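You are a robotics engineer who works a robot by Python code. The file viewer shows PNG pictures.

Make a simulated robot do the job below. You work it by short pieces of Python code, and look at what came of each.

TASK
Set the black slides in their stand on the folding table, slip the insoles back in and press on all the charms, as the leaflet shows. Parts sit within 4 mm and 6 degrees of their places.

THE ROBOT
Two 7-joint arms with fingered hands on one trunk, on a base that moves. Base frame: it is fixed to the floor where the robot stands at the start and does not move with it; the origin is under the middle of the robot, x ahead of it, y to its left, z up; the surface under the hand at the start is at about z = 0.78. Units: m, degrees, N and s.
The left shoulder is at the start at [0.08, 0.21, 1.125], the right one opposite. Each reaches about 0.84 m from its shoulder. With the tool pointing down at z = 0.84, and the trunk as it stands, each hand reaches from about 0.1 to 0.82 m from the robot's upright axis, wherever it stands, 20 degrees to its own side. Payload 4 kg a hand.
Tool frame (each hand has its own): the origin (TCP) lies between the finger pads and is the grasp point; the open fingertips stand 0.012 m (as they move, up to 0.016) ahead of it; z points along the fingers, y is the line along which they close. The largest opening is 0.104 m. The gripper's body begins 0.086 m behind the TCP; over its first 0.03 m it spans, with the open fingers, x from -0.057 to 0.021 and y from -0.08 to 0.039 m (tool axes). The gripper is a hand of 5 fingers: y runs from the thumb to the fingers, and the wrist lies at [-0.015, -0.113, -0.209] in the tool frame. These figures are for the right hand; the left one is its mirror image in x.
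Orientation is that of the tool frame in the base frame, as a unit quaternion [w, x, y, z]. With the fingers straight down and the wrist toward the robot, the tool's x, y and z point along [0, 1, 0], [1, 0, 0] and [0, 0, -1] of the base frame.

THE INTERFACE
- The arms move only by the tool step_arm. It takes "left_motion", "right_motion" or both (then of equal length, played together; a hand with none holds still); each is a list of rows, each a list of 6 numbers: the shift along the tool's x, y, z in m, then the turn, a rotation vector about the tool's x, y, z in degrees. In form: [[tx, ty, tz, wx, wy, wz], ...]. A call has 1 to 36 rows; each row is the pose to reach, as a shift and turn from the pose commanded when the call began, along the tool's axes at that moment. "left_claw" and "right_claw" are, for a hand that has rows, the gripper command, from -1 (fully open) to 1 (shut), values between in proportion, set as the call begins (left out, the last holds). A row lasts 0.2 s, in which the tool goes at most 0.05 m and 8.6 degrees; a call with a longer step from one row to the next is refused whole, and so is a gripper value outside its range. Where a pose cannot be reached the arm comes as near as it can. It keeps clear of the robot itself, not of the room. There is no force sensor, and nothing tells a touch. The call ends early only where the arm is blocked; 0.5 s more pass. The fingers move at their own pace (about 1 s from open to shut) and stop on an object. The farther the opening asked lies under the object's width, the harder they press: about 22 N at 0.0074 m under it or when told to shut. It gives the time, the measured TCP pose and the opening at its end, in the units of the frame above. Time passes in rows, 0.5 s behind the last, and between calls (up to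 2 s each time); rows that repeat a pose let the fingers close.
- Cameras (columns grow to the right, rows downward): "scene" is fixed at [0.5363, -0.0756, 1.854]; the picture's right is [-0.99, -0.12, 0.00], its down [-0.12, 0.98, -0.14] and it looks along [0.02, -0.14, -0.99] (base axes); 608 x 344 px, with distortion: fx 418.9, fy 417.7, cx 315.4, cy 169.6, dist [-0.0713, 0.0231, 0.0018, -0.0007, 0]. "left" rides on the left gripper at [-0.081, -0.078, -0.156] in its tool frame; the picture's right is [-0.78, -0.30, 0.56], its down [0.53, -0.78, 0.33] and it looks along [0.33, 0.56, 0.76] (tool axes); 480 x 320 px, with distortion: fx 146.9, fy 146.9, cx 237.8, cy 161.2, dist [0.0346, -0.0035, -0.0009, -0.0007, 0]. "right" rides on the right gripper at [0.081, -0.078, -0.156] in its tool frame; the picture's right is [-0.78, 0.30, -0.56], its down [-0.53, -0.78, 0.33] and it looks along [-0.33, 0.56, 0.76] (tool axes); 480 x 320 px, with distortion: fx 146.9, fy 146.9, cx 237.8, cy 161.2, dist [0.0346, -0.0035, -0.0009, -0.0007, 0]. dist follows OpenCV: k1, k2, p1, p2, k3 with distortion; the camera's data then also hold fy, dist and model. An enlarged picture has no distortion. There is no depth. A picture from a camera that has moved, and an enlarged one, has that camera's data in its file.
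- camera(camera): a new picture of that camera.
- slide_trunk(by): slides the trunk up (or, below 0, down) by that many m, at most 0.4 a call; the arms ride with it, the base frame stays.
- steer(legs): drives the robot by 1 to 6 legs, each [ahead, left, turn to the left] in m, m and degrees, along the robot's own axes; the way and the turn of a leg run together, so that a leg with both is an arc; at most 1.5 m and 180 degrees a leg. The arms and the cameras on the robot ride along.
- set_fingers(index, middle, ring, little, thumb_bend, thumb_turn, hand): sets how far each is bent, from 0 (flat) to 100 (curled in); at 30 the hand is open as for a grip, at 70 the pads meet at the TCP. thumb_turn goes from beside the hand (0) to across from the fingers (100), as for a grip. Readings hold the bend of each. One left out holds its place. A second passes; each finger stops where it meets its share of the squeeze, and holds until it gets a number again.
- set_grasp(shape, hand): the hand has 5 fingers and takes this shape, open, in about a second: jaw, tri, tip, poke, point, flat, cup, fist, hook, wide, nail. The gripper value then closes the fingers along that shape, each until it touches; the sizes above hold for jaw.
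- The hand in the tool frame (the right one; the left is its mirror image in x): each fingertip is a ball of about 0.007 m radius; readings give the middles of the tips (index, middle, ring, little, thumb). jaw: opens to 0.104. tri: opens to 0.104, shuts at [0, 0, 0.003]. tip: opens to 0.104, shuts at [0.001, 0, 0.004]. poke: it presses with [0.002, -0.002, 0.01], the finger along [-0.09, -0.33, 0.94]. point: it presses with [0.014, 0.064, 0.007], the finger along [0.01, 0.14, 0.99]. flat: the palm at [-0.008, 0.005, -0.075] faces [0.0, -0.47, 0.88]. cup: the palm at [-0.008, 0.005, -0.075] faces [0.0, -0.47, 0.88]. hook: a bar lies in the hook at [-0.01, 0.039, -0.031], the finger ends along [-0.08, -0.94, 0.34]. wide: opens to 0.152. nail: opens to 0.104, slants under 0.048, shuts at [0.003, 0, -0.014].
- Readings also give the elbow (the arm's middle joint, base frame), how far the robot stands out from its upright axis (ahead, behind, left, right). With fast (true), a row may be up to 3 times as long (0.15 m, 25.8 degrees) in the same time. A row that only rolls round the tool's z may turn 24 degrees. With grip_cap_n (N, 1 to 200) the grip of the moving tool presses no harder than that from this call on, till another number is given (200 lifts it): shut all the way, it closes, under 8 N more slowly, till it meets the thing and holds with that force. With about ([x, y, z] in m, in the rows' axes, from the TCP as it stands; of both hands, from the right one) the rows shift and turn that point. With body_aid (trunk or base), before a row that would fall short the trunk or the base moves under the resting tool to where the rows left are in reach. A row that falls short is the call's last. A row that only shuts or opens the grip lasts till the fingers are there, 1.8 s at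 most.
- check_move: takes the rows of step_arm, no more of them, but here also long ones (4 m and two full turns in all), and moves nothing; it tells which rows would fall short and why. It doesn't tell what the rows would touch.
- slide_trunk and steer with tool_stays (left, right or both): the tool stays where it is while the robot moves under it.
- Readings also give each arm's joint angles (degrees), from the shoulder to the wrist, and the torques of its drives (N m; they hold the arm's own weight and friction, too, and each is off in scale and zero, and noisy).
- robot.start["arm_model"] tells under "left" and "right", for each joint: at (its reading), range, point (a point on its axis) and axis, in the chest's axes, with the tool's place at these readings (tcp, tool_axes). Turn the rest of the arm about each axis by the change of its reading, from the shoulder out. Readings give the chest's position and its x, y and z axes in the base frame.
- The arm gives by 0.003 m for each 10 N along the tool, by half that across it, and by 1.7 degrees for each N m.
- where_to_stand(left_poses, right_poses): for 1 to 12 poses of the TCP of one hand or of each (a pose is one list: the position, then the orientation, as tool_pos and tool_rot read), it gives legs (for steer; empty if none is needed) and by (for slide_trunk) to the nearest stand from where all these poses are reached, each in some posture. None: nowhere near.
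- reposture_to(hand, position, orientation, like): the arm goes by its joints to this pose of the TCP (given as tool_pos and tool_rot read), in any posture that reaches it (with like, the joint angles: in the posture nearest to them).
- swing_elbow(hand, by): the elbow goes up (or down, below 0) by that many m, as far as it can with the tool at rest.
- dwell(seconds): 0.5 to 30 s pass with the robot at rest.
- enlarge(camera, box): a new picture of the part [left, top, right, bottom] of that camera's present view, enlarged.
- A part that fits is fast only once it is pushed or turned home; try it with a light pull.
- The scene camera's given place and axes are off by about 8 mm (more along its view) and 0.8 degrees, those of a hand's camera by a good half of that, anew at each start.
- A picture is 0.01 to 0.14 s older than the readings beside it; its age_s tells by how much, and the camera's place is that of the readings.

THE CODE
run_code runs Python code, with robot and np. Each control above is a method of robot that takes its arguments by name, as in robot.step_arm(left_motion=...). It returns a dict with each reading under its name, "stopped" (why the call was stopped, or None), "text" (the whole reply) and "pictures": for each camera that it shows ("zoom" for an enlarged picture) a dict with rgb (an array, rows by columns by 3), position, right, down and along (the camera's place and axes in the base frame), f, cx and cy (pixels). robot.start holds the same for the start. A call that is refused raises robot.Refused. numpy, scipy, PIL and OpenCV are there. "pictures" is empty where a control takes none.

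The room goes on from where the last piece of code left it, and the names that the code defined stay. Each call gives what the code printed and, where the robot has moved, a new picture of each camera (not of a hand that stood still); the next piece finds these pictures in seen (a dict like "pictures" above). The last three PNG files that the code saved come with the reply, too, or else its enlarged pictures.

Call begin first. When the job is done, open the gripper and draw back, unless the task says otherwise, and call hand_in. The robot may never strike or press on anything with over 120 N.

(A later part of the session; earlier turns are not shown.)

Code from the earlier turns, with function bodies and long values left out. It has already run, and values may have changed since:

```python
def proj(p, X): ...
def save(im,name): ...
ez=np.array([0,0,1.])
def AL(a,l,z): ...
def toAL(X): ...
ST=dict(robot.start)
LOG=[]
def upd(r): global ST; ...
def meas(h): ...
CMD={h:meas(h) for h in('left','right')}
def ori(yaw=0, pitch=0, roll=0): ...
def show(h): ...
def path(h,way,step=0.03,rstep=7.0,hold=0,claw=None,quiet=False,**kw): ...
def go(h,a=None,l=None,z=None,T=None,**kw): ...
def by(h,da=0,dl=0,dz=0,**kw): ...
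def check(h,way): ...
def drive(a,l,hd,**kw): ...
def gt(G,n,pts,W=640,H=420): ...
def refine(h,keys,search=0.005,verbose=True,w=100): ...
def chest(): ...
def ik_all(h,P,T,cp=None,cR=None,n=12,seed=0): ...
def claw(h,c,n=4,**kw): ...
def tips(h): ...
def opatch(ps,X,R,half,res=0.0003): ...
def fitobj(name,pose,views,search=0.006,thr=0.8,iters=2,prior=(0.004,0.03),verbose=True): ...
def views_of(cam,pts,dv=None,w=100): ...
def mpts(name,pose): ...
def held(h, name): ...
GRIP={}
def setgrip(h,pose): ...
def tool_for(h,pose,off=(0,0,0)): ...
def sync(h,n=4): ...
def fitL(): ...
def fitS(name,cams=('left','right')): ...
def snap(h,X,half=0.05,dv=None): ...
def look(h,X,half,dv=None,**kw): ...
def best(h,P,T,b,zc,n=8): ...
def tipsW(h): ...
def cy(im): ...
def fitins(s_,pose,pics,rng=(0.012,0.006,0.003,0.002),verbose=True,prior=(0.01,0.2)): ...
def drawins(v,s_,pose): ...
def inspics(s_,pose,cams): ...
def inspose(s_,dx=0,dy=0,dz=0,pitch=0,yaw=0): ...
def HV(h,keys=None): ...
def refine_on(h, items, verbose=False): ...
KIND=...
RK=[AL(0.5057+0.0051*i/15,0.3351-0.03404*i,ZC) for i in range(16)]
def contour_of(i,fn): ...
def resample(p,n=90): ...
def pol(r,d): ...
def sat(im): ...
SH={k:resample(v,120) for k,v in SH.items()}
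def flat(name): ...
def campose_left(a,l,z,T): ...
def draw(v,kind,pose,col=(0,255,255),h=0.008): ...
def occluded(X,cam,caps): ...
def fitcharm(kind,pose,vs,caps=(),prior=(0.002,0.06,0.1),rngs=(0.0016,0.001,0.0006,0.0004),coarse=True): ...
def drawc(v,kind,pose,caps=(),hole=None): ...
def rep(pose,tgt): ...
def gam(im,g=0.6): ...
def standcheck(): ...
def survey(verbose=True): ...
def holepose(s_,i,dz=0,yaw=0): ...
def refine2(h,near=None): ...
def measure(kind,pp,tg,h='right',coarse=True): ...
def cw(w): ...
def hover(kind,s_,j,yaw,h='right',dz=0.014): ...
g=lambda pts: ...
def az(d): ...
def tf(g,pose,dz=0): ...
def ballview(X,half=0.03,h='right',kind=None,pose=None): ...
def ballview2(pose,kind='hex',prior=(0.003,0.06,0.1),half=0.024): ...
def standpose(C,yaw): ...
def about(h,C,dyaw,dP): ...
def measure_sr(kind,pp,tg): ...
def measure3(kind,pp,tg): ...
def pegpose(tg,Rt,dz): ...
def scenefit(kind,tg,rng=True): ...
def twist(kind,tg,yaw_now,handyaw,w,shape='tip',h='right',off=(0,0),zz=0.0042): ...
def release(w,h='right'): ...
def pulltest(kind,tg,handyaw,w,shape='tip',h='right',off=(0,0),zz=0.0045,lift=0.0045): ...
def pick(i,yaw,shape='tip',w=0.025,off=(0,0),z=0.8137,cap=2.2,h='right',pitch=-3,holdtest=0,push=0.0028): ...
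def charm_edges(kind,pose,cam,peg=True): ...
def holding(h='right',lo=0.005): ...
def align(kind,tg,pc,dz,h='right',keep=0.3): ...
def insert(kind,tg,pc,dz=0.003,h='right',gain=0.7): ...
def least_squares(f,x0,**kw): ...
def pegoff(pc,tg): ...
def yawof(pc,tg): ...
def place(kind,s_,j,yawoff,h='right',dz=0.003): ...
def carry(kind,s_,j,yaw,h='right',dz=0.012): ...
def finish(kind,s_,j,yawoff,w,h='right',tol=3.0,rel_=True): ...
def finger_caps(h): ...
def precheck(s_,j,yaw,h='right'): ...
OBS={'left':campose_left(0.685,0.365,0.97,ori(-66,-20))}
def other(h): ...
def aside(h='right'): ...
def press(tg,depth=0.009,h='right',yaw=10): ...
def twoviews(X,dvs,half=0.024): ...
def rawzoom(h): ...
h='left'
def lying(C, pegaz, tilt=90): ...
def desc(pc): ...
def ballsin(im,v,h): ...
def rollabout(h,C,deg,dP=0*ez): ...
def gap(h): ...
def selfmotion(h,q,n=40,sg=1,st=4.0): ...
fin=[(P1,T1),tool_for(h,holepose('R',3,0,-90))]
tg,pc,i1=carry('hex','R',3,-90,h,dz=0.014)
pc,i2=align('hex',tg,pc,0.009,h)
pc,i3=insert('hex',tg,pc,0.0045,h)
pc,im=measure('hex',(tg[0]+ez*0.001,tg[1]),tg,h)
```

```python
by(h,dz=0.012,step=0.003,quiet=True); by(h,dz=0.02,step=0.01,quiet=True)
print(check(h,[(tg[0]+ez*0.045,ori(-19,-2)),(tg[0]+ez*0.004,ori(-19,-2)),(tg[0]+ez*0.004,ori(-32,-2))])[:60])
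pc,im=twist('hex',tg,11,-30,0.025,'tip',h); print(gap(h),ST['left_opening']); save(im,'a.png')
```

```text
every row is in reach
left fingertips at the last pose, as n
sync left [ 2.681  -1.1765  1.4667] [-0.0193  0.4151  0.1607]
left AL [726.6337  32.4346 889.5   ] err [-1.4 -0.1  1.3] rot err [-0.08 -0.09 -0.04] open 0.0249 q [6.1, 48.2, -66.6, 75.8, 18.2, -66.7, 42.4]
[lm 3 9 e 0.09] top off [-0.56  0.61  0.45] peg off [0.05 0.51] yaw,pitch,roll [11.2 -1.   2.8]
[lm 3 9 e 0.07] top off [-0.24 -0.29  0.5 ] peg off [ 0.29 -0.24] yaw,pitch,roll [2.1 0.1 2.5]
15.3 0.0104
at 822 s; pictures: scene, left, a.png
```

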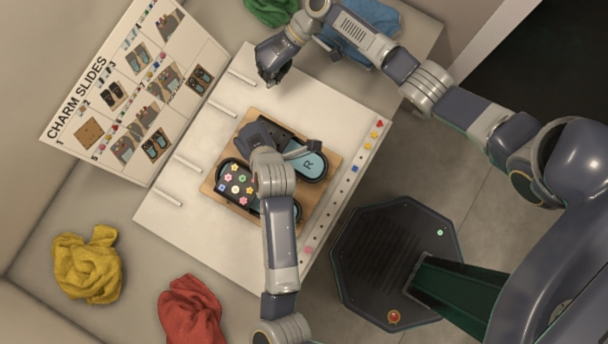

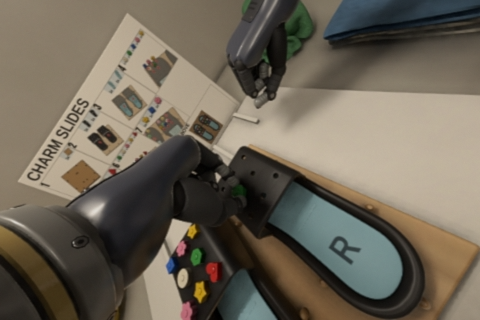

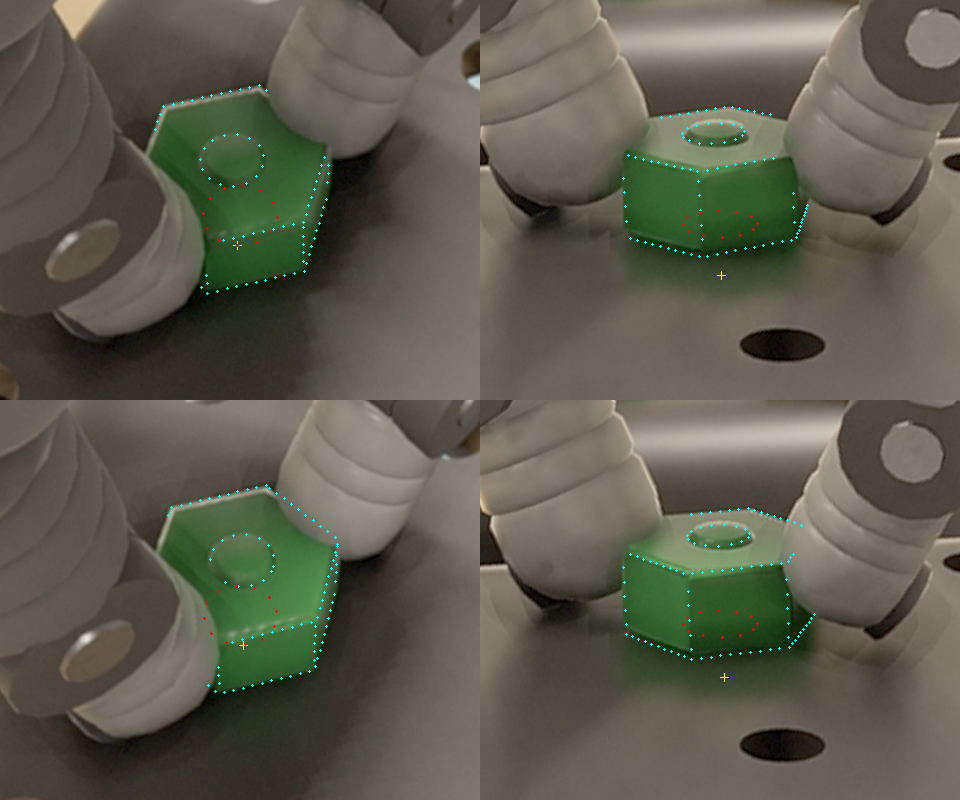

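```python
path(h,[about(h,tg[0],-2.0,0*ez)],rstep=1,hold=2,quiet=True)
im=finish('hex','R',3,-90,0.0245,'left'); print(im.shape); save(im,'a.png')
```

```text
open 0.0244 [lm 2 6 e 0.08] top off [ 0.06 -0.13  0.39] peg off [ 0.47 -0.14] yaw,pitch,roll [-0.9 -0.1  2. ]
[lm 4 9 e 0.08] top off [0.08 0.04 0.36] peg off [ 0.51 -0.04] yaw,pitch,roll [-1.  -0.4  2. ]
scene: hex off [0.12 0.04] yaw -1.3 e 0.06
sync left [-0.4863 -0.0119 -1.2808] [ 0.0186 -0.2541  0.0736]
left AL [727.5666  34.8031 895.6   ] err [-0.1 -0.4 10.1] rot err [-0.44 -0.71 -0.05] open 0.0 q [6.4, 44.2, -69.4, 80.0, 2.3, -67.7, 57.6]
survey L [697.  145.7] -0.02 seen 0 miss ['iL'] shift [0. 0.]
survey R [698.3  16.4] 0.35 seen 5 miss [('R', 0), ('R', 1), ('R', 2)] shift [ 0.22 -0.52]
scene: hex off [0.12 0.42] yaw -1.1 e 0.07
PRESSED R 3 hex
(400, 1600, 3)
at 839 s; pictures: scene, left, a.png
```

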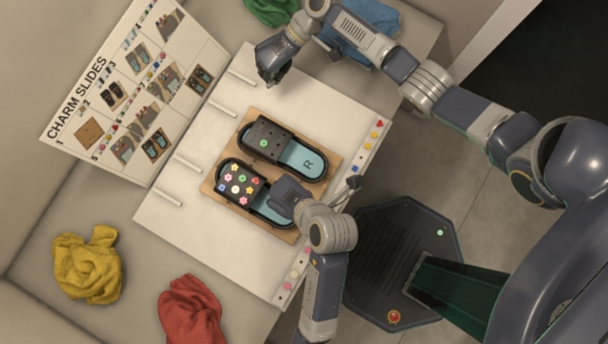

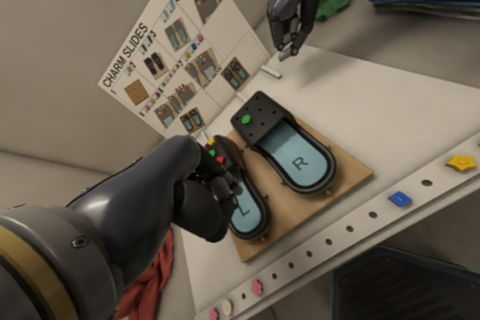

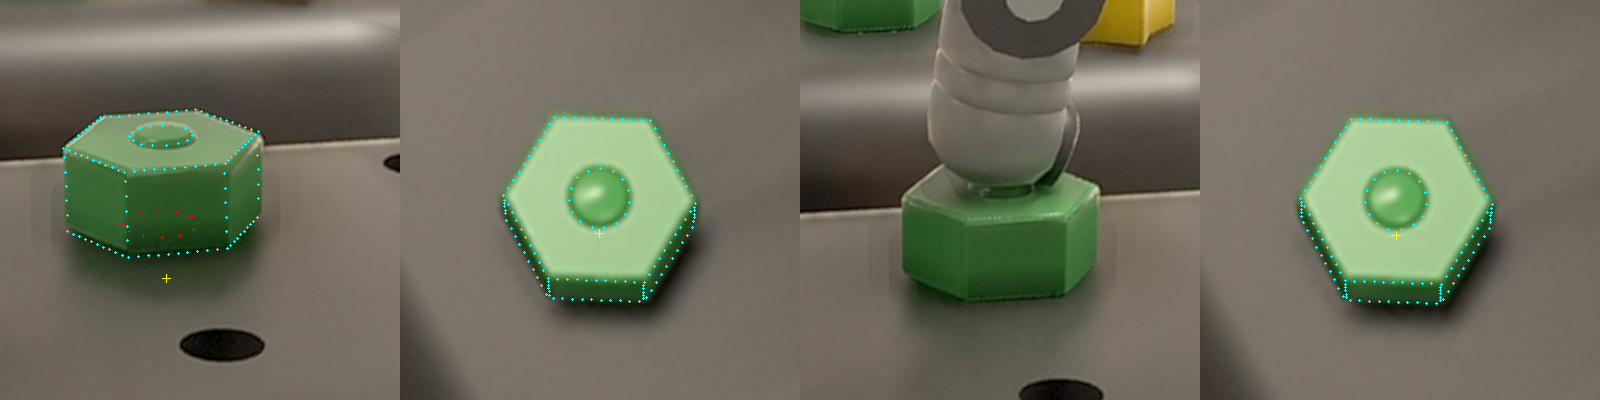

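```python
print(KIND[2],KIND[1]); print(check(h,[(RK[2]*[1,1,0]+ez*0.92,ori(0,-1.5)),(RK[2]*[1,1,0]+ez*0.812,ori(0,-1.5))])[:60])
im=pick(2,0,w=0.025,pitch=-1.5,h='left'); print(gap(h),tipsW(h)[[0,4]],toAL(ST['left_elbow']),ST['left_joint angles']); save(im,'a.png')
```

```text
circle flower
every row is in reach
left fingertips at the last pose, as n
sync left [-0.4619  1.5542 -1.2333] [-0.2353  0.0596  0.0315]
pick corr [-0.67  0.81  0.  ] e 0.06 open 0.0277 [0.2412 0.5387 1.069 ]
left AL [506.0366 266.9199 813.6   ] err [ 0.2 -0.7 -0.1] rot err [-0.19 -0.03  0.09] open 0.0277 q [89.8, 49.6, -144.8, 120.0, -11.1, -61.7, 73.8]
closed 0.0174 [[0.3, 14.8, 4.5], [-0.9, -15.9, 2.6]]
left AL [506.4234 265.7796 813.    ] err [ 0.6 -1.8  2.1] rot err [-0.09 -0.09 -0.01] open 0.0174 q [89.8, 49.4, -144.9, 119.6, -11.3, -61.4, 74.0]
in hand 0.0171 e 0.08 top off [ 0.08  0.61 -0.2 ] peg off [0.33 0.6 ] yaw,pitch,roll [-13.5  -1.2   0.5]
16.7 [[522.0748 266.7717 812.3778]
 [491.352  265.2264 813.4995]] [0.2405 0.5419 1.0646] [89.7, 49.6, -144.5, 120.3, -10.8, -61.9, 73.6]
at 851 s; pictures: scene, left, a.png
```

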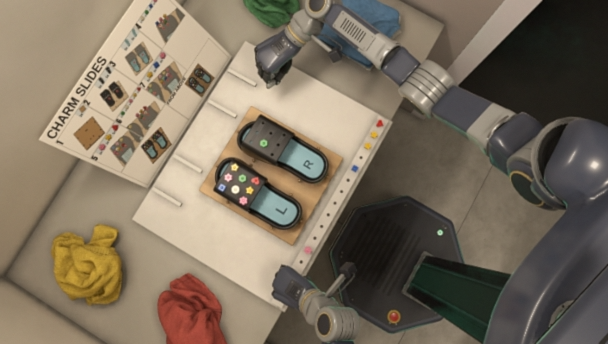

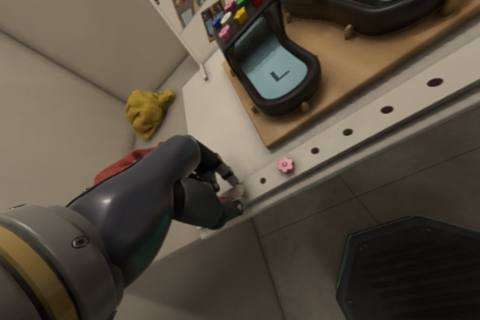

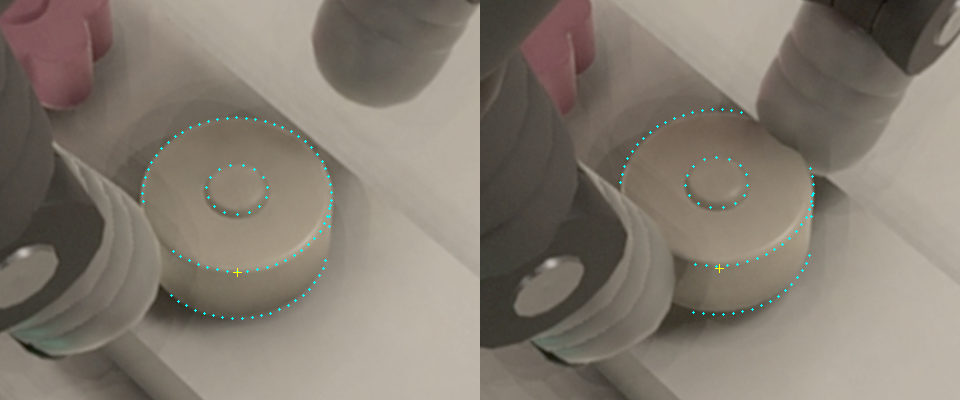

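```python
print(np.linalg.norm(SH['circle'],axis=1).mean()*2)
def inhand(kind,h):
    pp=(lambda P,T,g:(P+T@g[0],T@g[1]))(*meas(h),GRIP[h]); v=look(h,pp[0]-ez*0.002,0.024,W=480,H=400); caps=finger_caps(h)
    pc,e=fitcharm(kind,pp,[v],caps,prior=(0.001,0.06,0.1)); Pm,Tm=meas(h)
    uv=proj(v,pc[0])-proj(v,pp[0])
    print('gap',gap(h),'px shift',np.round(uv,1),end=' '); rep(pc,pp); return gam(drawc(v,kind,pc,caps))
ims=[]
for k in range(2):
    upd(robot.dwell(seconds=4)); ims.append(inhand('circle',h))
save(np.hstack(ims),'a.png')
```

```text
0.01919269025836435
gap 16.7 px shift [-3.4 -3.1] top off [ 0.11  0.62 -0.2 ] peg off [0.31 0.69] yaw,pitch,roll [-36.   -0.5   1. ]
gap 16.7 px shift [-3.  -2.9] top off [ 0.16  0.62 -0.27] peg off [0.23 0.72] yaw,pitch,roll [-34.7   0.1   0.8]
at 859 s; pictures: scene, a.png
```

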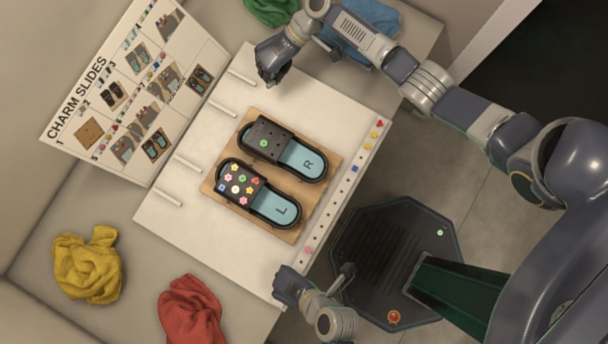

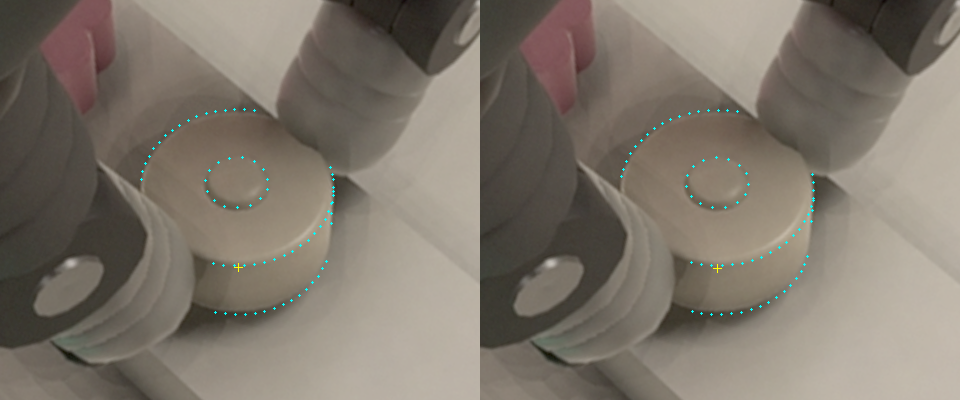

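```python
ims=[]
by(h,dz=0.009,step=0.002,quiet=True); ims.append(inhand('circle',h))
way=[(CMD[h][0]+AL(0.02,0,0.008),CMD[h][1]),(CMD[h][0]+AL(0.07,0,0.008),ori(-20,-1.5))]
print(check(h,way)[:80])
path(h,way,step=0.008,rstep=3); ims.append(inhand('circle',h)); print(toAL(ST['left_elbow']))
save(np.hstack(ims),'a.png')
for y in [0,-15,-30]: precheck('R',4,y,h)
```

```text
gap 16.7 px shift [-0.5 24.2] top off [ 0.33  0.44 -4.73] peg off [0.33 0.44] yaw,pitch,roll [-26.7   0.1   0.3]
every row is in reach
left fingertips at the last pose, as now bent (base frame)
left AL [576.3639 267.1848 833.8   ] err [ 0.5 -0.4  0.8] rot err [ 0.15 -0.14  0.17] open 0.0171 q [73.2, 62.4, -126.5, 112.5, 16.6, -43.7, 53.2]
gap 16.7 px shift [-19.6   1.2] top off [ 2.67  3.59 -5.47] peg off [2.5 4.3] yaw,pitch,roll [-7.1  2.3  2.5]
[0.3133 0.5666 1.119 ]
every row is in reach
left fingertips at the last pose, as now bent (base frame): [[0.681, -0.296, 0.883], [0.666, -0.281, 0.938], [0.67, -0.264, 0.946], [0.673, -0.253, 0.952], [0.653, -0.284, 0.884]]
every row is in reach
left fingertips at the last pose, as now bent (base frame): [[0.68, -0.299, 0.883], [0.668, -0.281, 0.938], [0.677, -0.266, 0.946], [0.682, -0.256, 0.952], [0.655, -0.28, 0.884]]
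every row is in reach
left fingertips at the last pose, as now bent (base frame): [[0.677, -0.302, 0.883], [0.671, -0.281, 0.938], [0.683, -0.269, 0.946], [0.691, -0.261, 0.952], [0.658, -0.277, 0.884]]
at 863 s; pictures: scene, left, a.png
```

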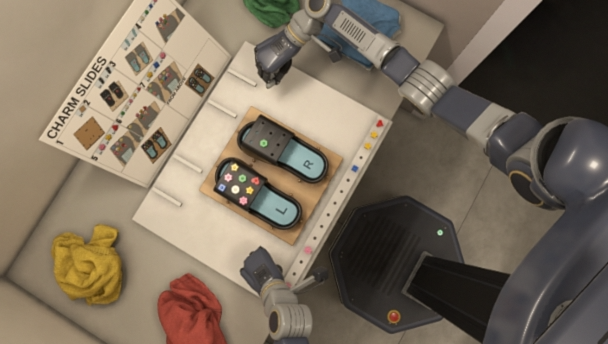

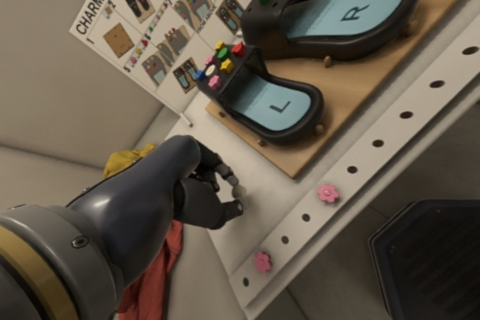

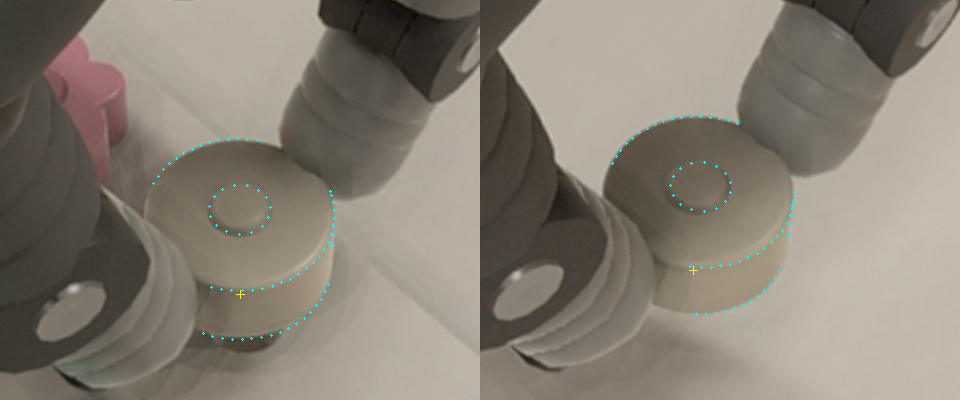

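```python
print(ST['stands out'])
r=upd(robot.swing_elbow(hand='left',by=-0.1)); print(gap(h),toAL(ST['left_elbow']),ST['left_joint angles'],ST['stands out']); show(h)
go(h,z=0.92,step=0.012,quiet=True); print(gap(h),toAL(ST['left_elbow']),ST['stands out'])
P1,T1=tool_for(h,holepose('R',4,0,0),(0,0,0.032)); fin=[(P1,T1),tool_for(h,holepose('R',4,0,0))]; print(check(h,fin)[:100])
save(inhand('circle',h),'a.png')
```

```text
[0.693, 0.27, 0.545, 0.44]
16.7 [0.229  0.5051 1.0297] [91.8, 40.1, -120.5, 112.4, 21.4, -52.4, 19.7] [0.692, 0.27, 0.486, 0.44]
left AL [575.9652 265.5939 834.5   ] err [ 0.1 -2.   1.5] rot err [ 0.24 -0.22  0.17] open 0.0171 q [91.8, 40.1, -120.5, 112.4, 21.4, -52.4, 19.7]
16.7 [0.256  0.5127 1.0385] [0.692, 0.27, 0.498, 0.44]
every row is in reach
left fingertips at the last pose, as now bent (base frame): [[0.681, -0.296, 0
gap 16.7 px shift [-17.3   2.8] top off [ 2.84  3.41 -5.82] peg off [2.76 4.08] yaw,pitch,roll [-18.6   2.3   2. ]
at 866 s; pictures: scene, left, a.png
```

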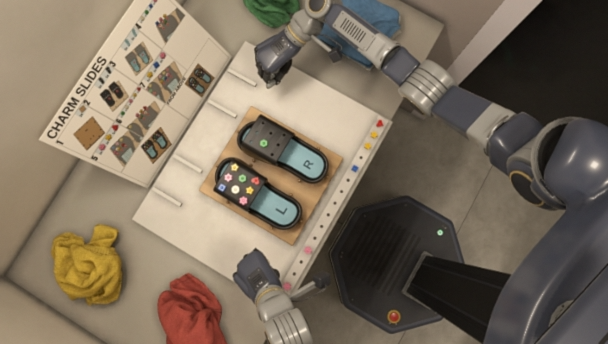

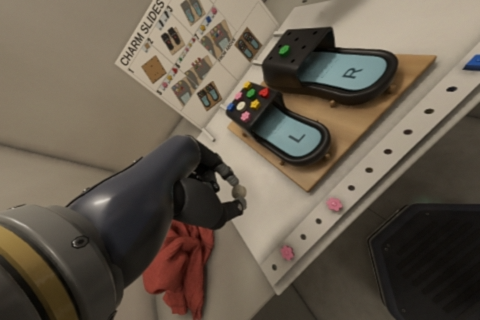

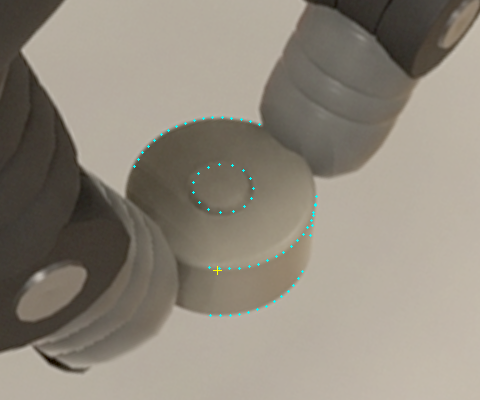

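```python
LOG.clear()
path(h,[fin[0]],step=0.014,rstep=4); print(gap(h),toAL(ST['left_elbow'])); holding(h); sync(h,1)
tg,pc=place('circle','R',4,0,h); print(gap(h))
```

```text
left AL [727.7629  -0.0057 917.6   ] err [-0.1 -1.7 -0.8] rot err [-0.21 -0.28 -0.27] open 0.0171 q [-6.9, 55.4, -64.4, 69.5, 13.3, -80.9, 65.9]
16.7 [0.4962 0.2914 1.0744]
sync left [-0.1152 -1.6954 -0.8   ] [-0.304  -0.175  -0.2685]
left AL [726.6344   2.3388 898.9   ] err [-1.2  0.6  0.5] rot err [0.13 0.04 0.21] open 0.0171 q [-7.4, 53.9, -64.8, 67.5, 12.1, -79.1, 66.7]
[lm 2 8 e 0.08] top off [-1.17  0.17 11.99] peg off [-1.32  0.11] yaw,pitch,roll [-0.   0.7 -0.3]
[lm 1 7 e 0.10] top off [0.27 0.51 8.41] peg off [0.43 0.56] yaw,pitch,roll [-0.  -0.8  0.2]
left AL [728.7517   1.7328 891.1   ] err [-0.   0.6  2.1] rot err [0.27 0.22 0.31] open 0.0171 q [-7.8, 53.2, -65.1, 66.3, 11.1, -77.9, 67.2]
[lm 1 7 e 0.07] top off [0.11 0.01 3.2 ] peg off [0.06 0.01] yaw,pitch,roll [-0.   0.3 -0. ]
16.7
at 875 s; pictures: scene, left, a.png
```

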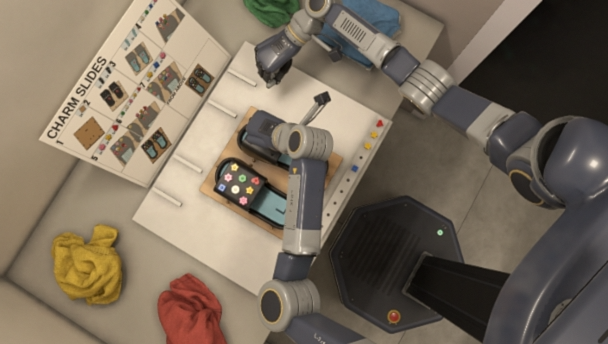

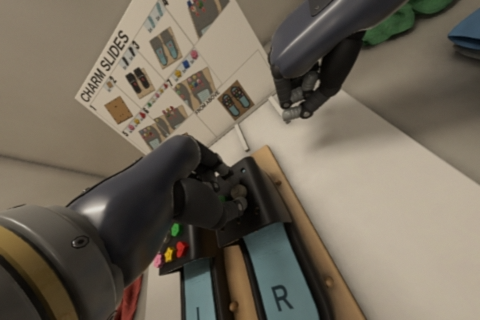

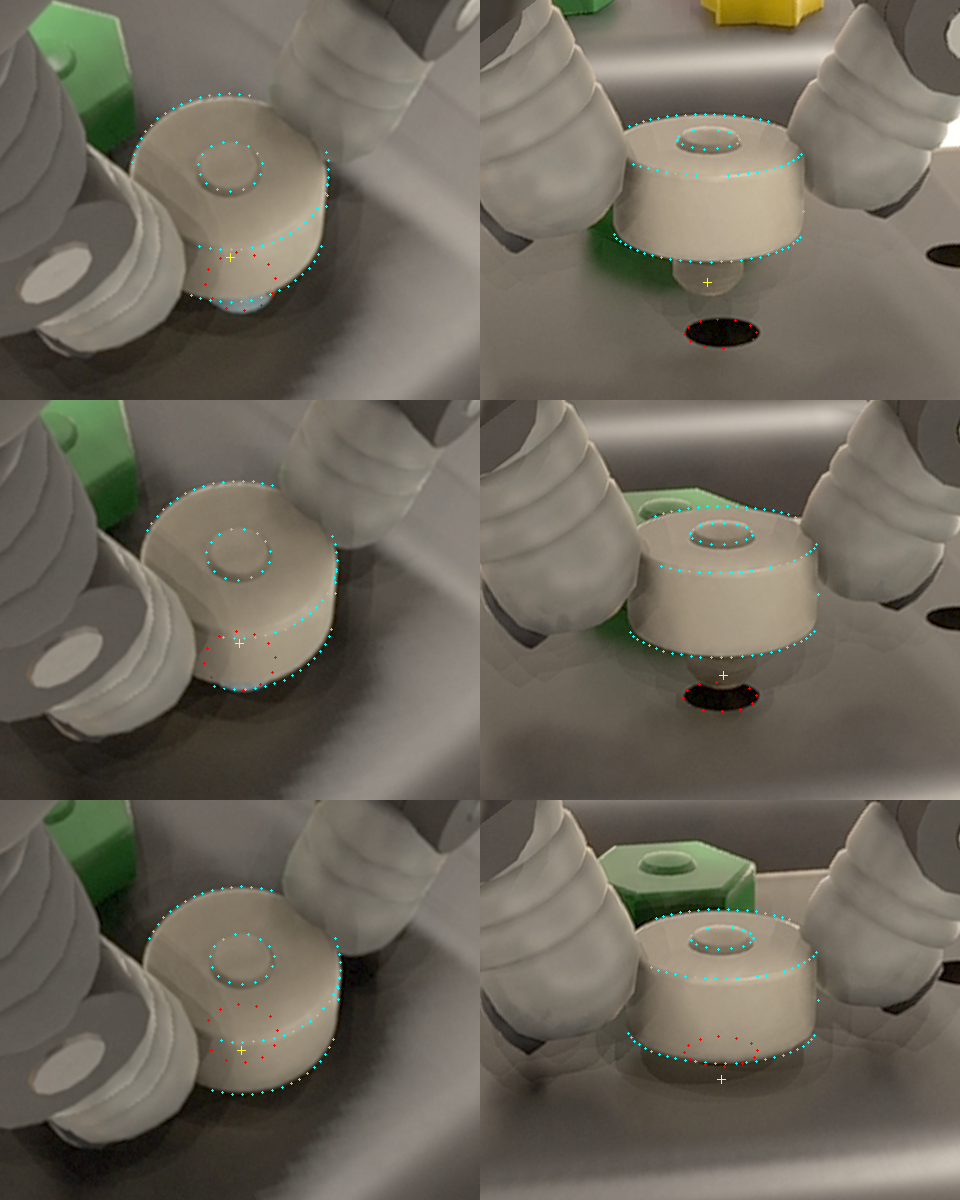

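```python
by(h,dz=-0.001,step=0.001,quiet=True)
im=finish('circle','R',4,0,0.026,'left'); print(im.shape); save(im,'a.png')
```

```text
open 0.025 [lm 1 4 e 0.07] top off [ 0.05 -0.14  0.16] peg off [0.02 0.17] yaw,pitch,roll [0.  0.1 1.5]
[lm 2 8 e 0.08] top off [-0.13 -0.01  0.13] peg off [-0.1   0.27] yaw,pitch,roll [-0.  -0.1  1.3]
scene: circle off [-0.07 -0.02] yaw -4.4 e 0.03
sync left [ 0.2205 -1.1196  1.1192] [0.6479 0.0953 0.2221]
left AL [728.7356   4.779  894.5   ] err [0.7 1.  9. ] rot err [-0.69 -0.82  0.09] open 0.0001 q [1.1, 48.4, -71.6, 75.7, 3.9, -67.9, 63.4]
survey L [697.1 145.6] -0.02 seen 0 miss ['iL'] shift [0. 0.]
survey R [698.4  16.4] 0.35 seen 4 miss [('R', 0), ('R', 1), ('R', 2)] shift [ 0.06 -0.04]
scene: circle off [0.22 0.16] yaw -6.0 e 0.04
PRESSED R 4 circle
(400, 1600, 3)
at 893 s; pictures: scene, left, a.png
```

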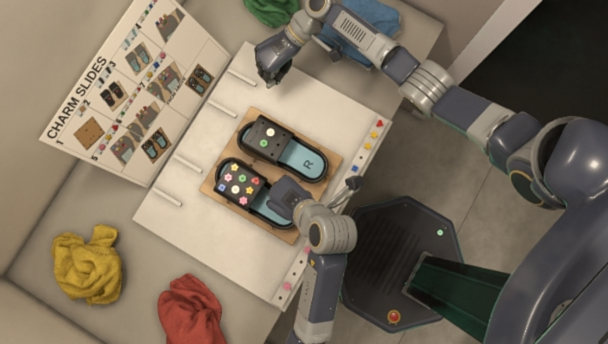

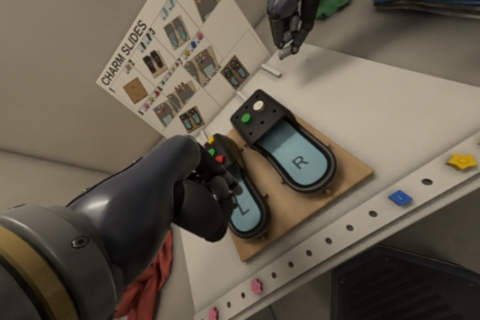

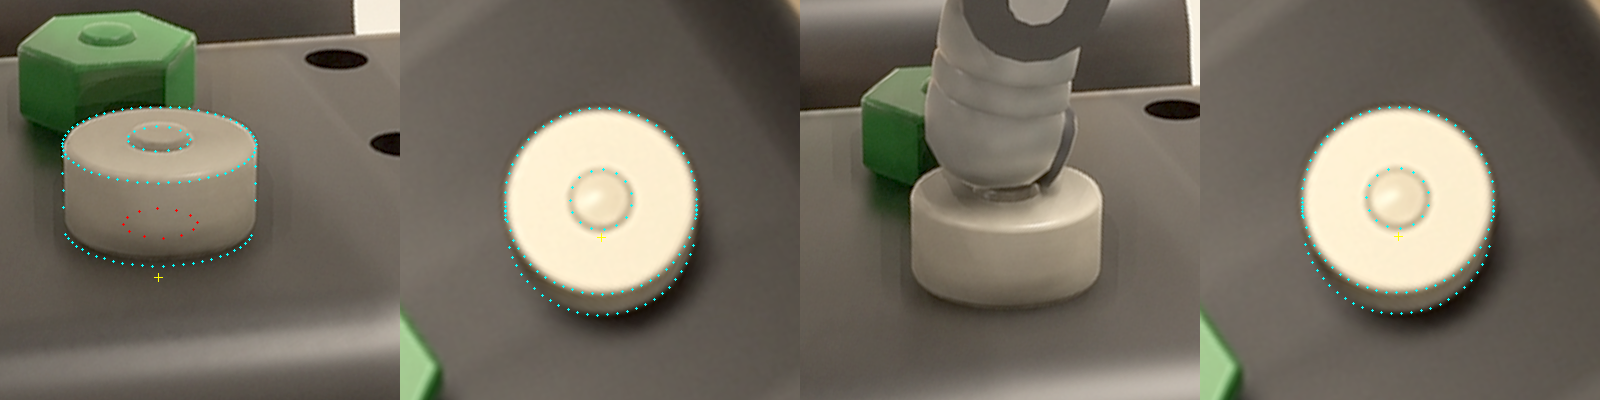

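```python
upd(robot.set_grasp(shape='tip',hand=h))
for (a,l) in [(0.56,0.18),(0.53,0.25),(0.51,0.30)]:
    way=[(AL(a,l,0.92),ori(0,-1.5))]; t=check(h,way)
    if not t.startswith('every'): print(t[:200]); break
    path(h,way,claw=cw(0.0225),quiet=True); print(toAL(ST['left_elbow']),ST['stands out'],ST['left_joint angles'])
    if toAL(ST['left_elbow'])[1]>0.46:
        upd(robot.swing_elbow(hand='left',by=-0.04)); print(' sw',toAL(ST['left_elbow']),ST['stands out'],ST['left_joint angles'])
print(check(h,[(RK[1]*[1,1,0]+ez*0.92,ori(0,-1.5)),(RK[1]*[1,1,0]+ez*0.812,ori(0,-1.5))])[:160])
```

```text
[0.3189 0.443  0.9915] [0.693, 0.27, 0.423, 0.44] [55.9, 30.4, -102.6, 124.0, -1.1, -91.9, 55.0]
[0.262  0.5164 1.0426] [0.693, 0.27, 0.498, 0.44] [82.5, 43.9, -121.3, 133.2, 5.5, -81.3, 56.2]
 sw [0.2267 0.4743 1.0064] [0.692, 0.27, 0.455, 0.44] [92.9, 33.5, -124.2, 133.1, 1.9, -82.1, 44.0]
[0.2004 0.5471 1.0879] [0.693, 0.27, 0.532, 0.44] [98.3, 55.0, -127.5, 136.7, 10.9, -69.0, 53.1]
 sw [0.1694 0.5138 1.053 ] [0.693, 0.27, 0.497, 0.44] [106.7, 46.7, -128.5, 136.4, 10.6, -70.7, 41.9]
every row is in reach
left fingertips at the last pose, as now bent (base frame): [[0.601, 0.068, 0.807], [0.583, 0.085, 0.857], [0.586, 0.101, 0.865], [0.59, 0
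at 899 s; pictures: scene, left
```

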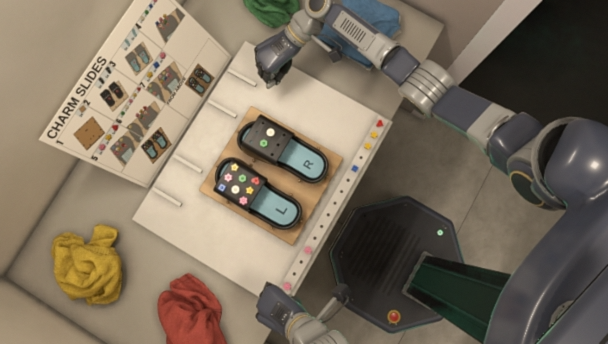

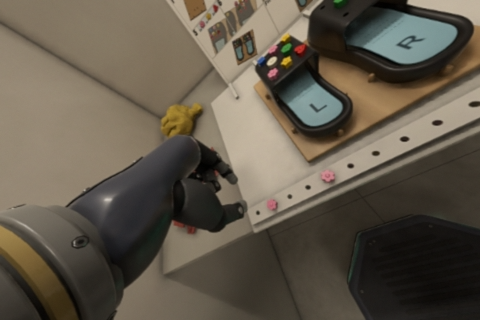

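```python
for z_ in [0.90,0.88,0.86,0.84]:
    path(h,[(RK[1]*[1,1,0]+ez*z_,ori(0,-1.5))],quiet=True); print(z_,toAL(ST['left_elbow']),ST['stands out'],ST['left_joint angles'])
    if ST['stands out'][2]>0.525: break
```

```text
0.9 [0.1675 0.5245 1.064 ] [0.692, 0.27, 0.508, 0.44] [106.9, 49.6, -133.7, 134.1, 6.7, -65.7, 46.5]
0.88 [0.1771 0.5342 1.0736] [0.693, 0.27, 0.519, 0.44] [104.9, 51.8, -136.8, 131.3, 3.4, -62.0, 51.8]
0.86 [0.1855 0.539  1.0824] [0.693, 0.27, 0.526, 0.44] [102.8, 53.2, -139.7, 127.8, -0.1, -58.4, 57.0]
at 902 s; pictures: scene, left
```

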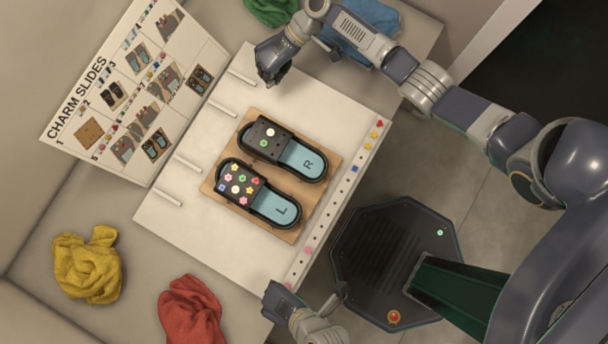

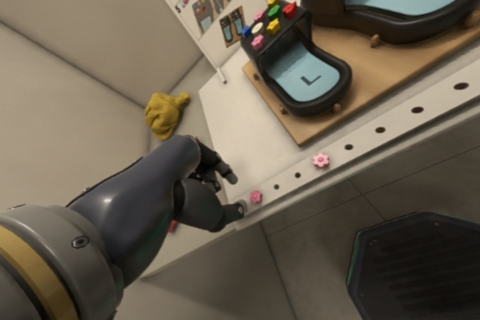

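```python
go(h,z=0.92,quiet=True)
c0=dict(CMD)
r=drive(0.174,0.044,0,tool_stays='both'); print(r.get('stopped'))
for hh in ['left','right']: print(hh,toAL(CMD[hh][0]-c0[hh][0])*1000,toAL(ST[hh+'_elbow']),ST[hh+'_joint angles'])
print(ST['stands out'])
print(check(h,[(RK[1]*[1,1,0]+ez*0.92,ori(0,-1.5)),(RK[1]*[1,1,0]+ez*0.812,ori(0,-1.5))])[:160])
```

```text
base (np.float64(0.1755101519115854), np.float64(0.044255017523126335), 0.0)
None
left [-0.8577  3.4359 -1.7   ] [0.1768 0.5345 1.1764] [101.3, 73.2, -126.9, 135.2, 19.2, -52.8, 57.4]
right [1.5735 0.8045 1.1145] [ 0.4578 -0.2449  1.0391] [19.1, 49.4, -18.3, 32.2, 72.6, -72.5, -90.6]
[0.692, 0.27, 0.568, 0.388]
every row is in reach
left fingertips at the last pose, as now bent (base frame): [[0.6, 0.066, 0.809], [0.582, 0.084, 0.859], [0.585, 0.1, 0.867], [0.589, 0.11
at 905 s; pictures: scene, left
```

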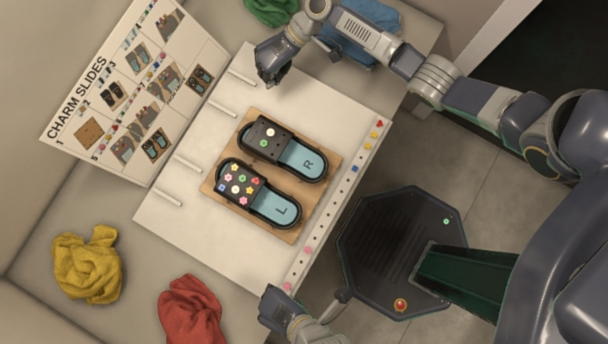

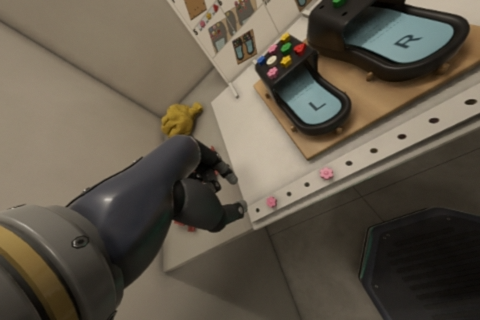

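```python
im=pick(1,0,w=0.0225,pitch=-1.5,h='left'); print(gap(h),tipsW(h)[[0,4]],toAL(ST['left_elbow']),ST['left_joint angles'],ST['stands out'])
save(im,'a.png')
```

```text
sync left [-1.1819 -0.706  -0.0333] [ 0.1064  0.2373 -0.1667]
pick corr [-0.48 -0.87  0.  ] e 0.1 open 0.0235 [0.208  0.5247 1.1392]
left AL [506.3587 300.5365 814.4   ] err [0.7 0.1 0.7] rot err [ 0.32 -0.09  0.25] open 0.0235 q [97.6, 63.9, -143.3, 118.9, -5.0, -45.3, 72.5]
closed 0.0169 [[-1.6, 12.7, 3.2], [-0.3, -17.1, 3.1]]
left AL [505.8483 300.2056 812.6   ] err [ 0.2 -0.2  1.7] rot err [ 0.26 -0.18  0.19] open 0.0168 q [97.8, 63.6, -143.5, 118.5, -5.4, -44.9, 72.5]
in hand 0.0166 e 0.10 top off [-1.92 -2.41  0.69] peg off [-2.   -3.02] yaw,pitch,roll [-1.5  0.4 -3.3]
15.8 [[519.8626 300.5889 811.6911]
 [490.0255 300.8577 812.3678]] [0.2041 0.5258 1.1333] [97.6, 63.9, -143.3, 119.1, -4.9, -45.4, 72.3] [0.692, 0.27, 0.559, 0.389]
at 914 s; pictures: scene, left, a.png
```

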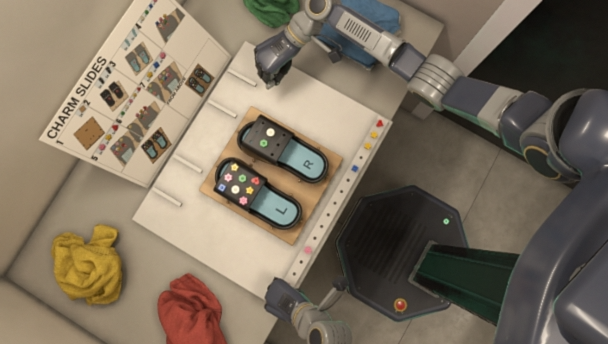

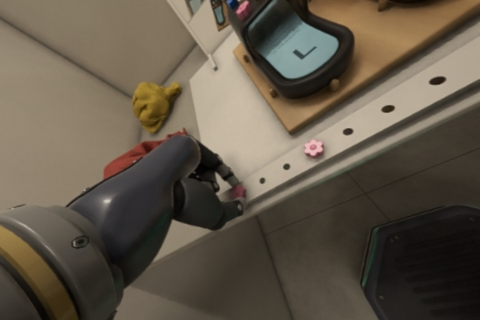

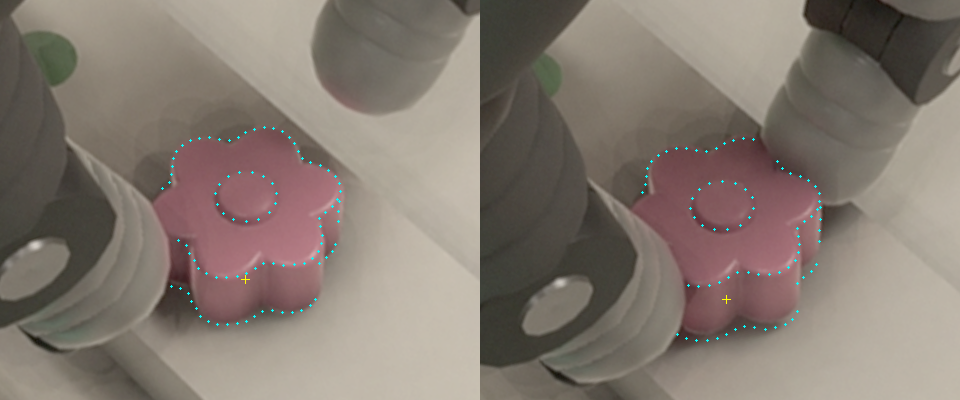

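```python
by(h,dz=0.009,step=0.002,quiet=True); print(gap(h))
path(h,[(CMD[h][0]+AL(0.02,-0.005,0.008),CMD[h][1]),(CMD[h][0]+AL(0.06,-0.03,0.02),ori(-10,-1.5)),(AL(0.58,0.26,0.92),ori(-15,-1.5))],step=0.011,rstep=3,quiet=True); print(gap(h),toAL(ST['left_elbow']),ST['stands out']); holding(h,0.014)
P1,T1=tool_for(h,holepose('R',0,0,-30),(0,0,0.032)); fin=[(P1,T1),tool_for(h,holepose('R',0,0,-30))]; t=check(h,fin); print(t[:100])
if t.startswith('every'):
    path(h,[fin[0]],step=0.014,rstep=4); print(gap(h)); holding(h,0.014)
    tg,pc=place('flower','R',0,-30,h); print(gap(h))
```

```text
15.8
15.8 [0.322  0.5454 1.2323] [0.692, 0.27, 0.57, 0.389]
every row is in reach
left fingertips at the last pose, as now bent (base frame): [[0.722, -0.273, 0
left AL [758.8983  44.5009 917.5   ] err [ 1.2 -0.1 -0.5] rot err [ 0.01 -0.12  0.13] open 0.0166 q [19.5, 83.0, -106.8, 76.8, 58.8, -40.6, 45.4]
15.8
left AL [760.4374  43.9706 899.6   ] err [ 2.7 -0.6  1.6] rot err [ 0.01 -0.12  0.13] open 0.0166 q [19.0, 80.4, -107.6, 74.9, 56.5, -39.1, 45.7]
[lm 3 8 e 0.15] top off [ 0.01  0.41 10.54] peg off [0.05 0.37] yaw,pitch,roll [-0.8 -0.3 -0.1]
[lm 3 7 e 0.16] top off [-0.28 -0.58  8.75] peg off [-0.3  -0.72] yaw,pitch,roll [-0.1 -0.2 -0.6]
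left AL [759.4206  45.0551 888.9   ] err [ 1.5  0.4 -0.8] rot err [-0.02 -0.13  0.09] open 0.0166 q [18.4, 80.5, -108.8, 74.5, 55.6, -38.7, 48.0]
[lm 3 7 e 0.13] top off [-0.3   0.05  2.85] peg off [0.04 0.09] yaw,pitch,roll [-0.5 -1.3  1. ]
15.8
at 928 s; pictures: scene, left, a.png
```

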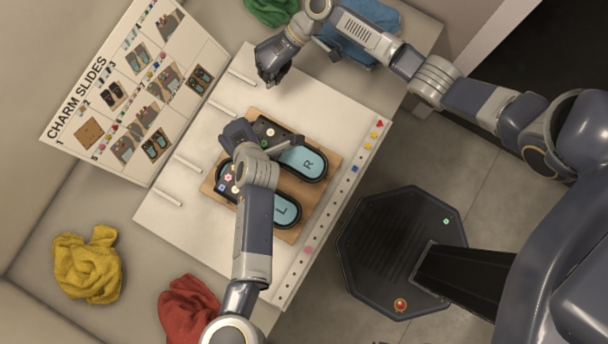

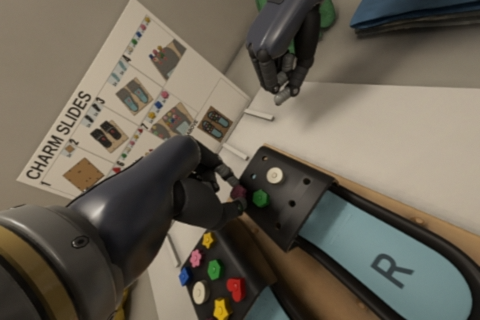

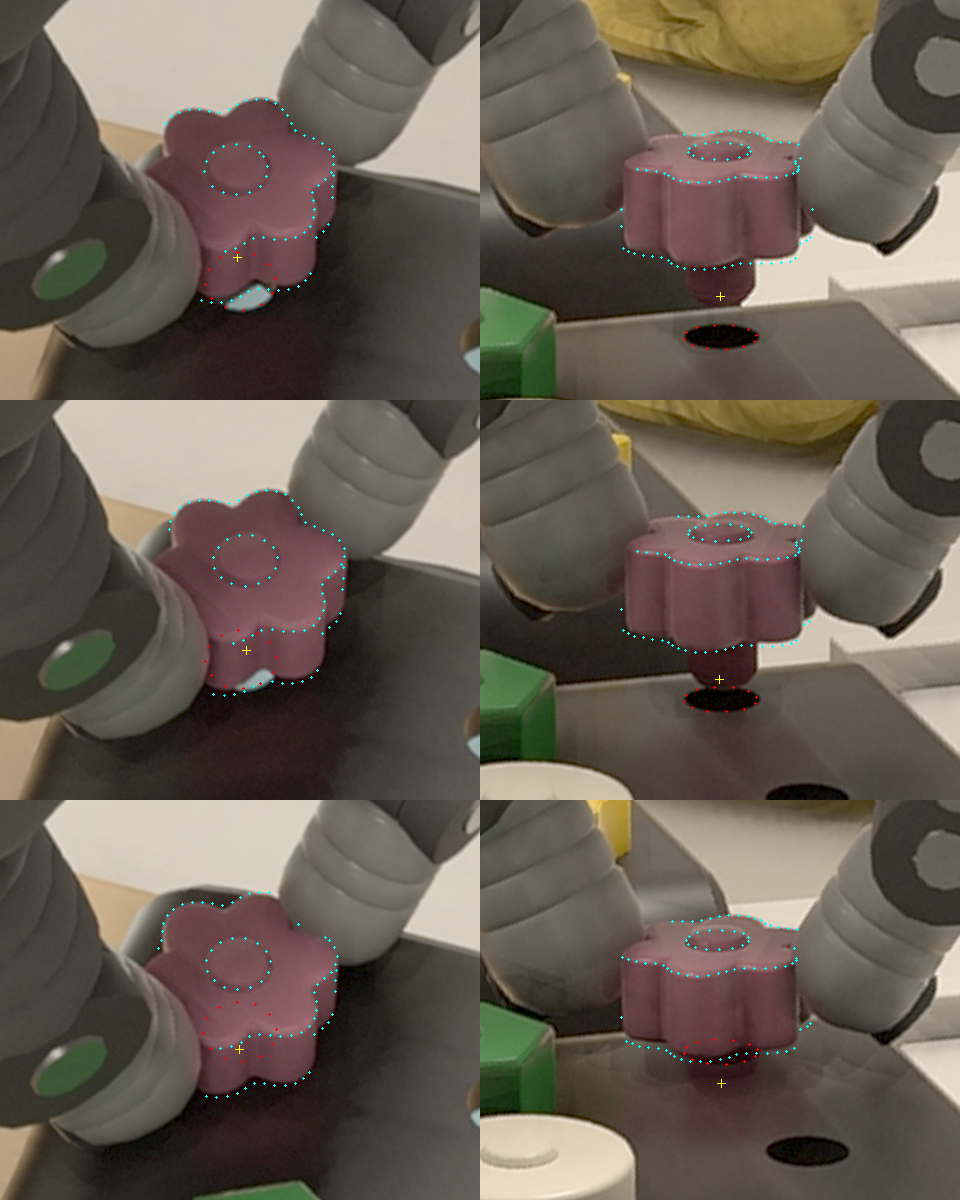

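```python
by(h,dz=-0.001,step=0.001,quiet=True)
im=finish('flower','R',0,-30,0.0245,'left'); print(im.shape); save(im,'a.png')
```

```text
open 0.0238 [lm 2 7 e 0.09] top off [0.04 0.25 0.15] peg off [0.02 0.4 ] yaw,pitch,roll [-0.6  0.5  0.6]
[lm 3 7 e 0.12] top off [0.29 0.36 0.19] peg off [0.37 0.53] yaw,pitch,roll [-0.9  0.1  0.9]
scene: flower off [0.17 0.42] yaw -1.1 e 0.08
sync left [ 0.7545 -1.2837  0.0859] [ 0.2458 -0.1002 -0.0549]
left AL [758.8304  47.4156 894.4   ] err [ 0.8 -0.1  8.9] rot err [-0.6  -0.73 -0.06] open 0.0 q [17.9, 74.6, -108.0, 81.1, 25.3, -53.0, 84.0]
survey L [697.1 145.6] -0.02 seen 0 miss ['iL'] shift [0. 0.]
survey R [699.3  16. ] 0.32 seen 4 miss [('R', 1), ('R', 2)] shift [ 0.95 -0.41]
scene: flower off [ 0.47 -0.2 ] yaw -1.3 e 0.08
PRESSED R 0 flower
(400, 1600, 3)
at 946 s; pictures: scene, left, a.png
```

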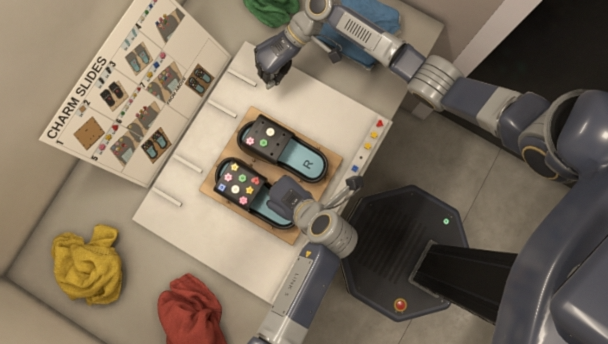

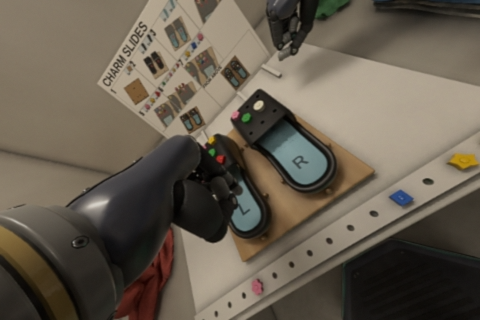

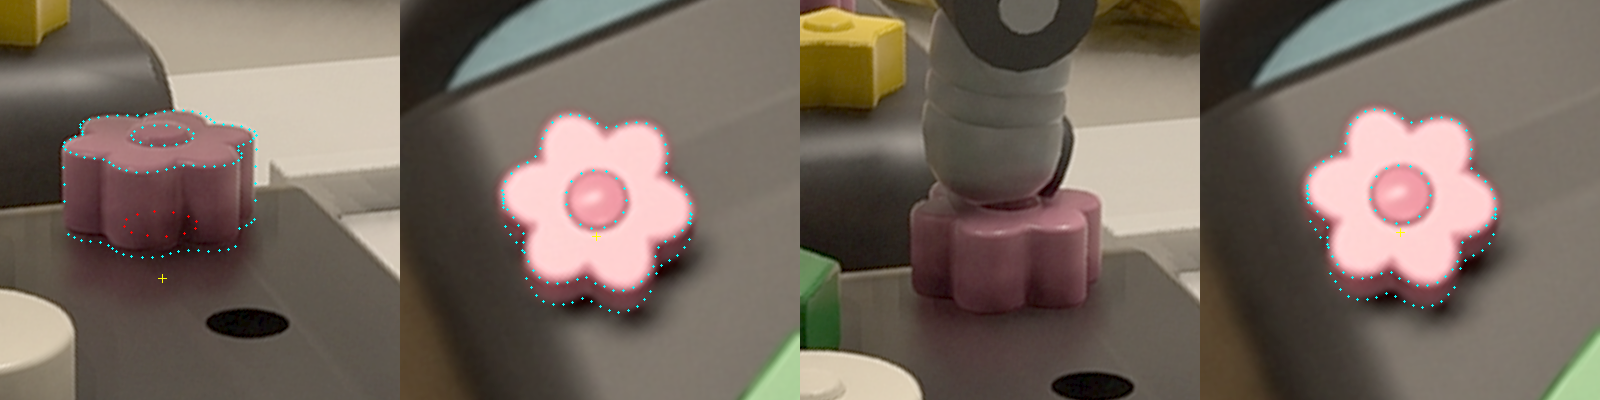

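```python
def safe(h,way,**kw):
    t=check(h,way)
    if not t.startswith('every'): print('NOT MOVED',t[:250]); return False
    path(h,way,**kw); print(h,'elbow',toAL(ST[h+'_elbow']),ST['stands out']); return True
upd(robot.set_grasp(shape='fist',hand='left'))
Po,To=OBS['left']; Po2=Po+AL(0,-0.06,0.02)
ok=safe('left',[(AL(0.68,0.22,0.95),ori(-35,-10)),(Po2+ez*0.07,To),(Po2,To)])
Pr,Tr=CMD['right']
ok2=safe('right',[(Pr+ez*0.07,Tr),(AL(0.70,-0.12,0.94),ori(35,-10)),(AL(0.56,-0.13,0.92),ori(0,-1))])
```

```text
left AL [810.469  223.0757 869.7   ] err [-0.   0.8 -0.4] rot err [-0.17 -0.31  0.24] open 0.0 q [25.1, 50.9, -29.5, 35.7, 80.5, -72.8, -87.6]
left elbow [0.4464 0.3574 1.0474] [0.693, 0.27, 0.407, 0.389]
right AL [ 559.719  -130.6485  917.1   ] err [-0.3 -0.6 -2.9] rot err [-0.15 -0.27 -0.07] open 0.0001 q [23.5, -8.7, -27.5, 128.5, -5.7, -82.3, 1.3]
right elbow [ 0.1886 -0.1504  0.9533] [0.691, 0.27, 0.407, 0.295]
at 956 s; pictures: scene, right, left
```

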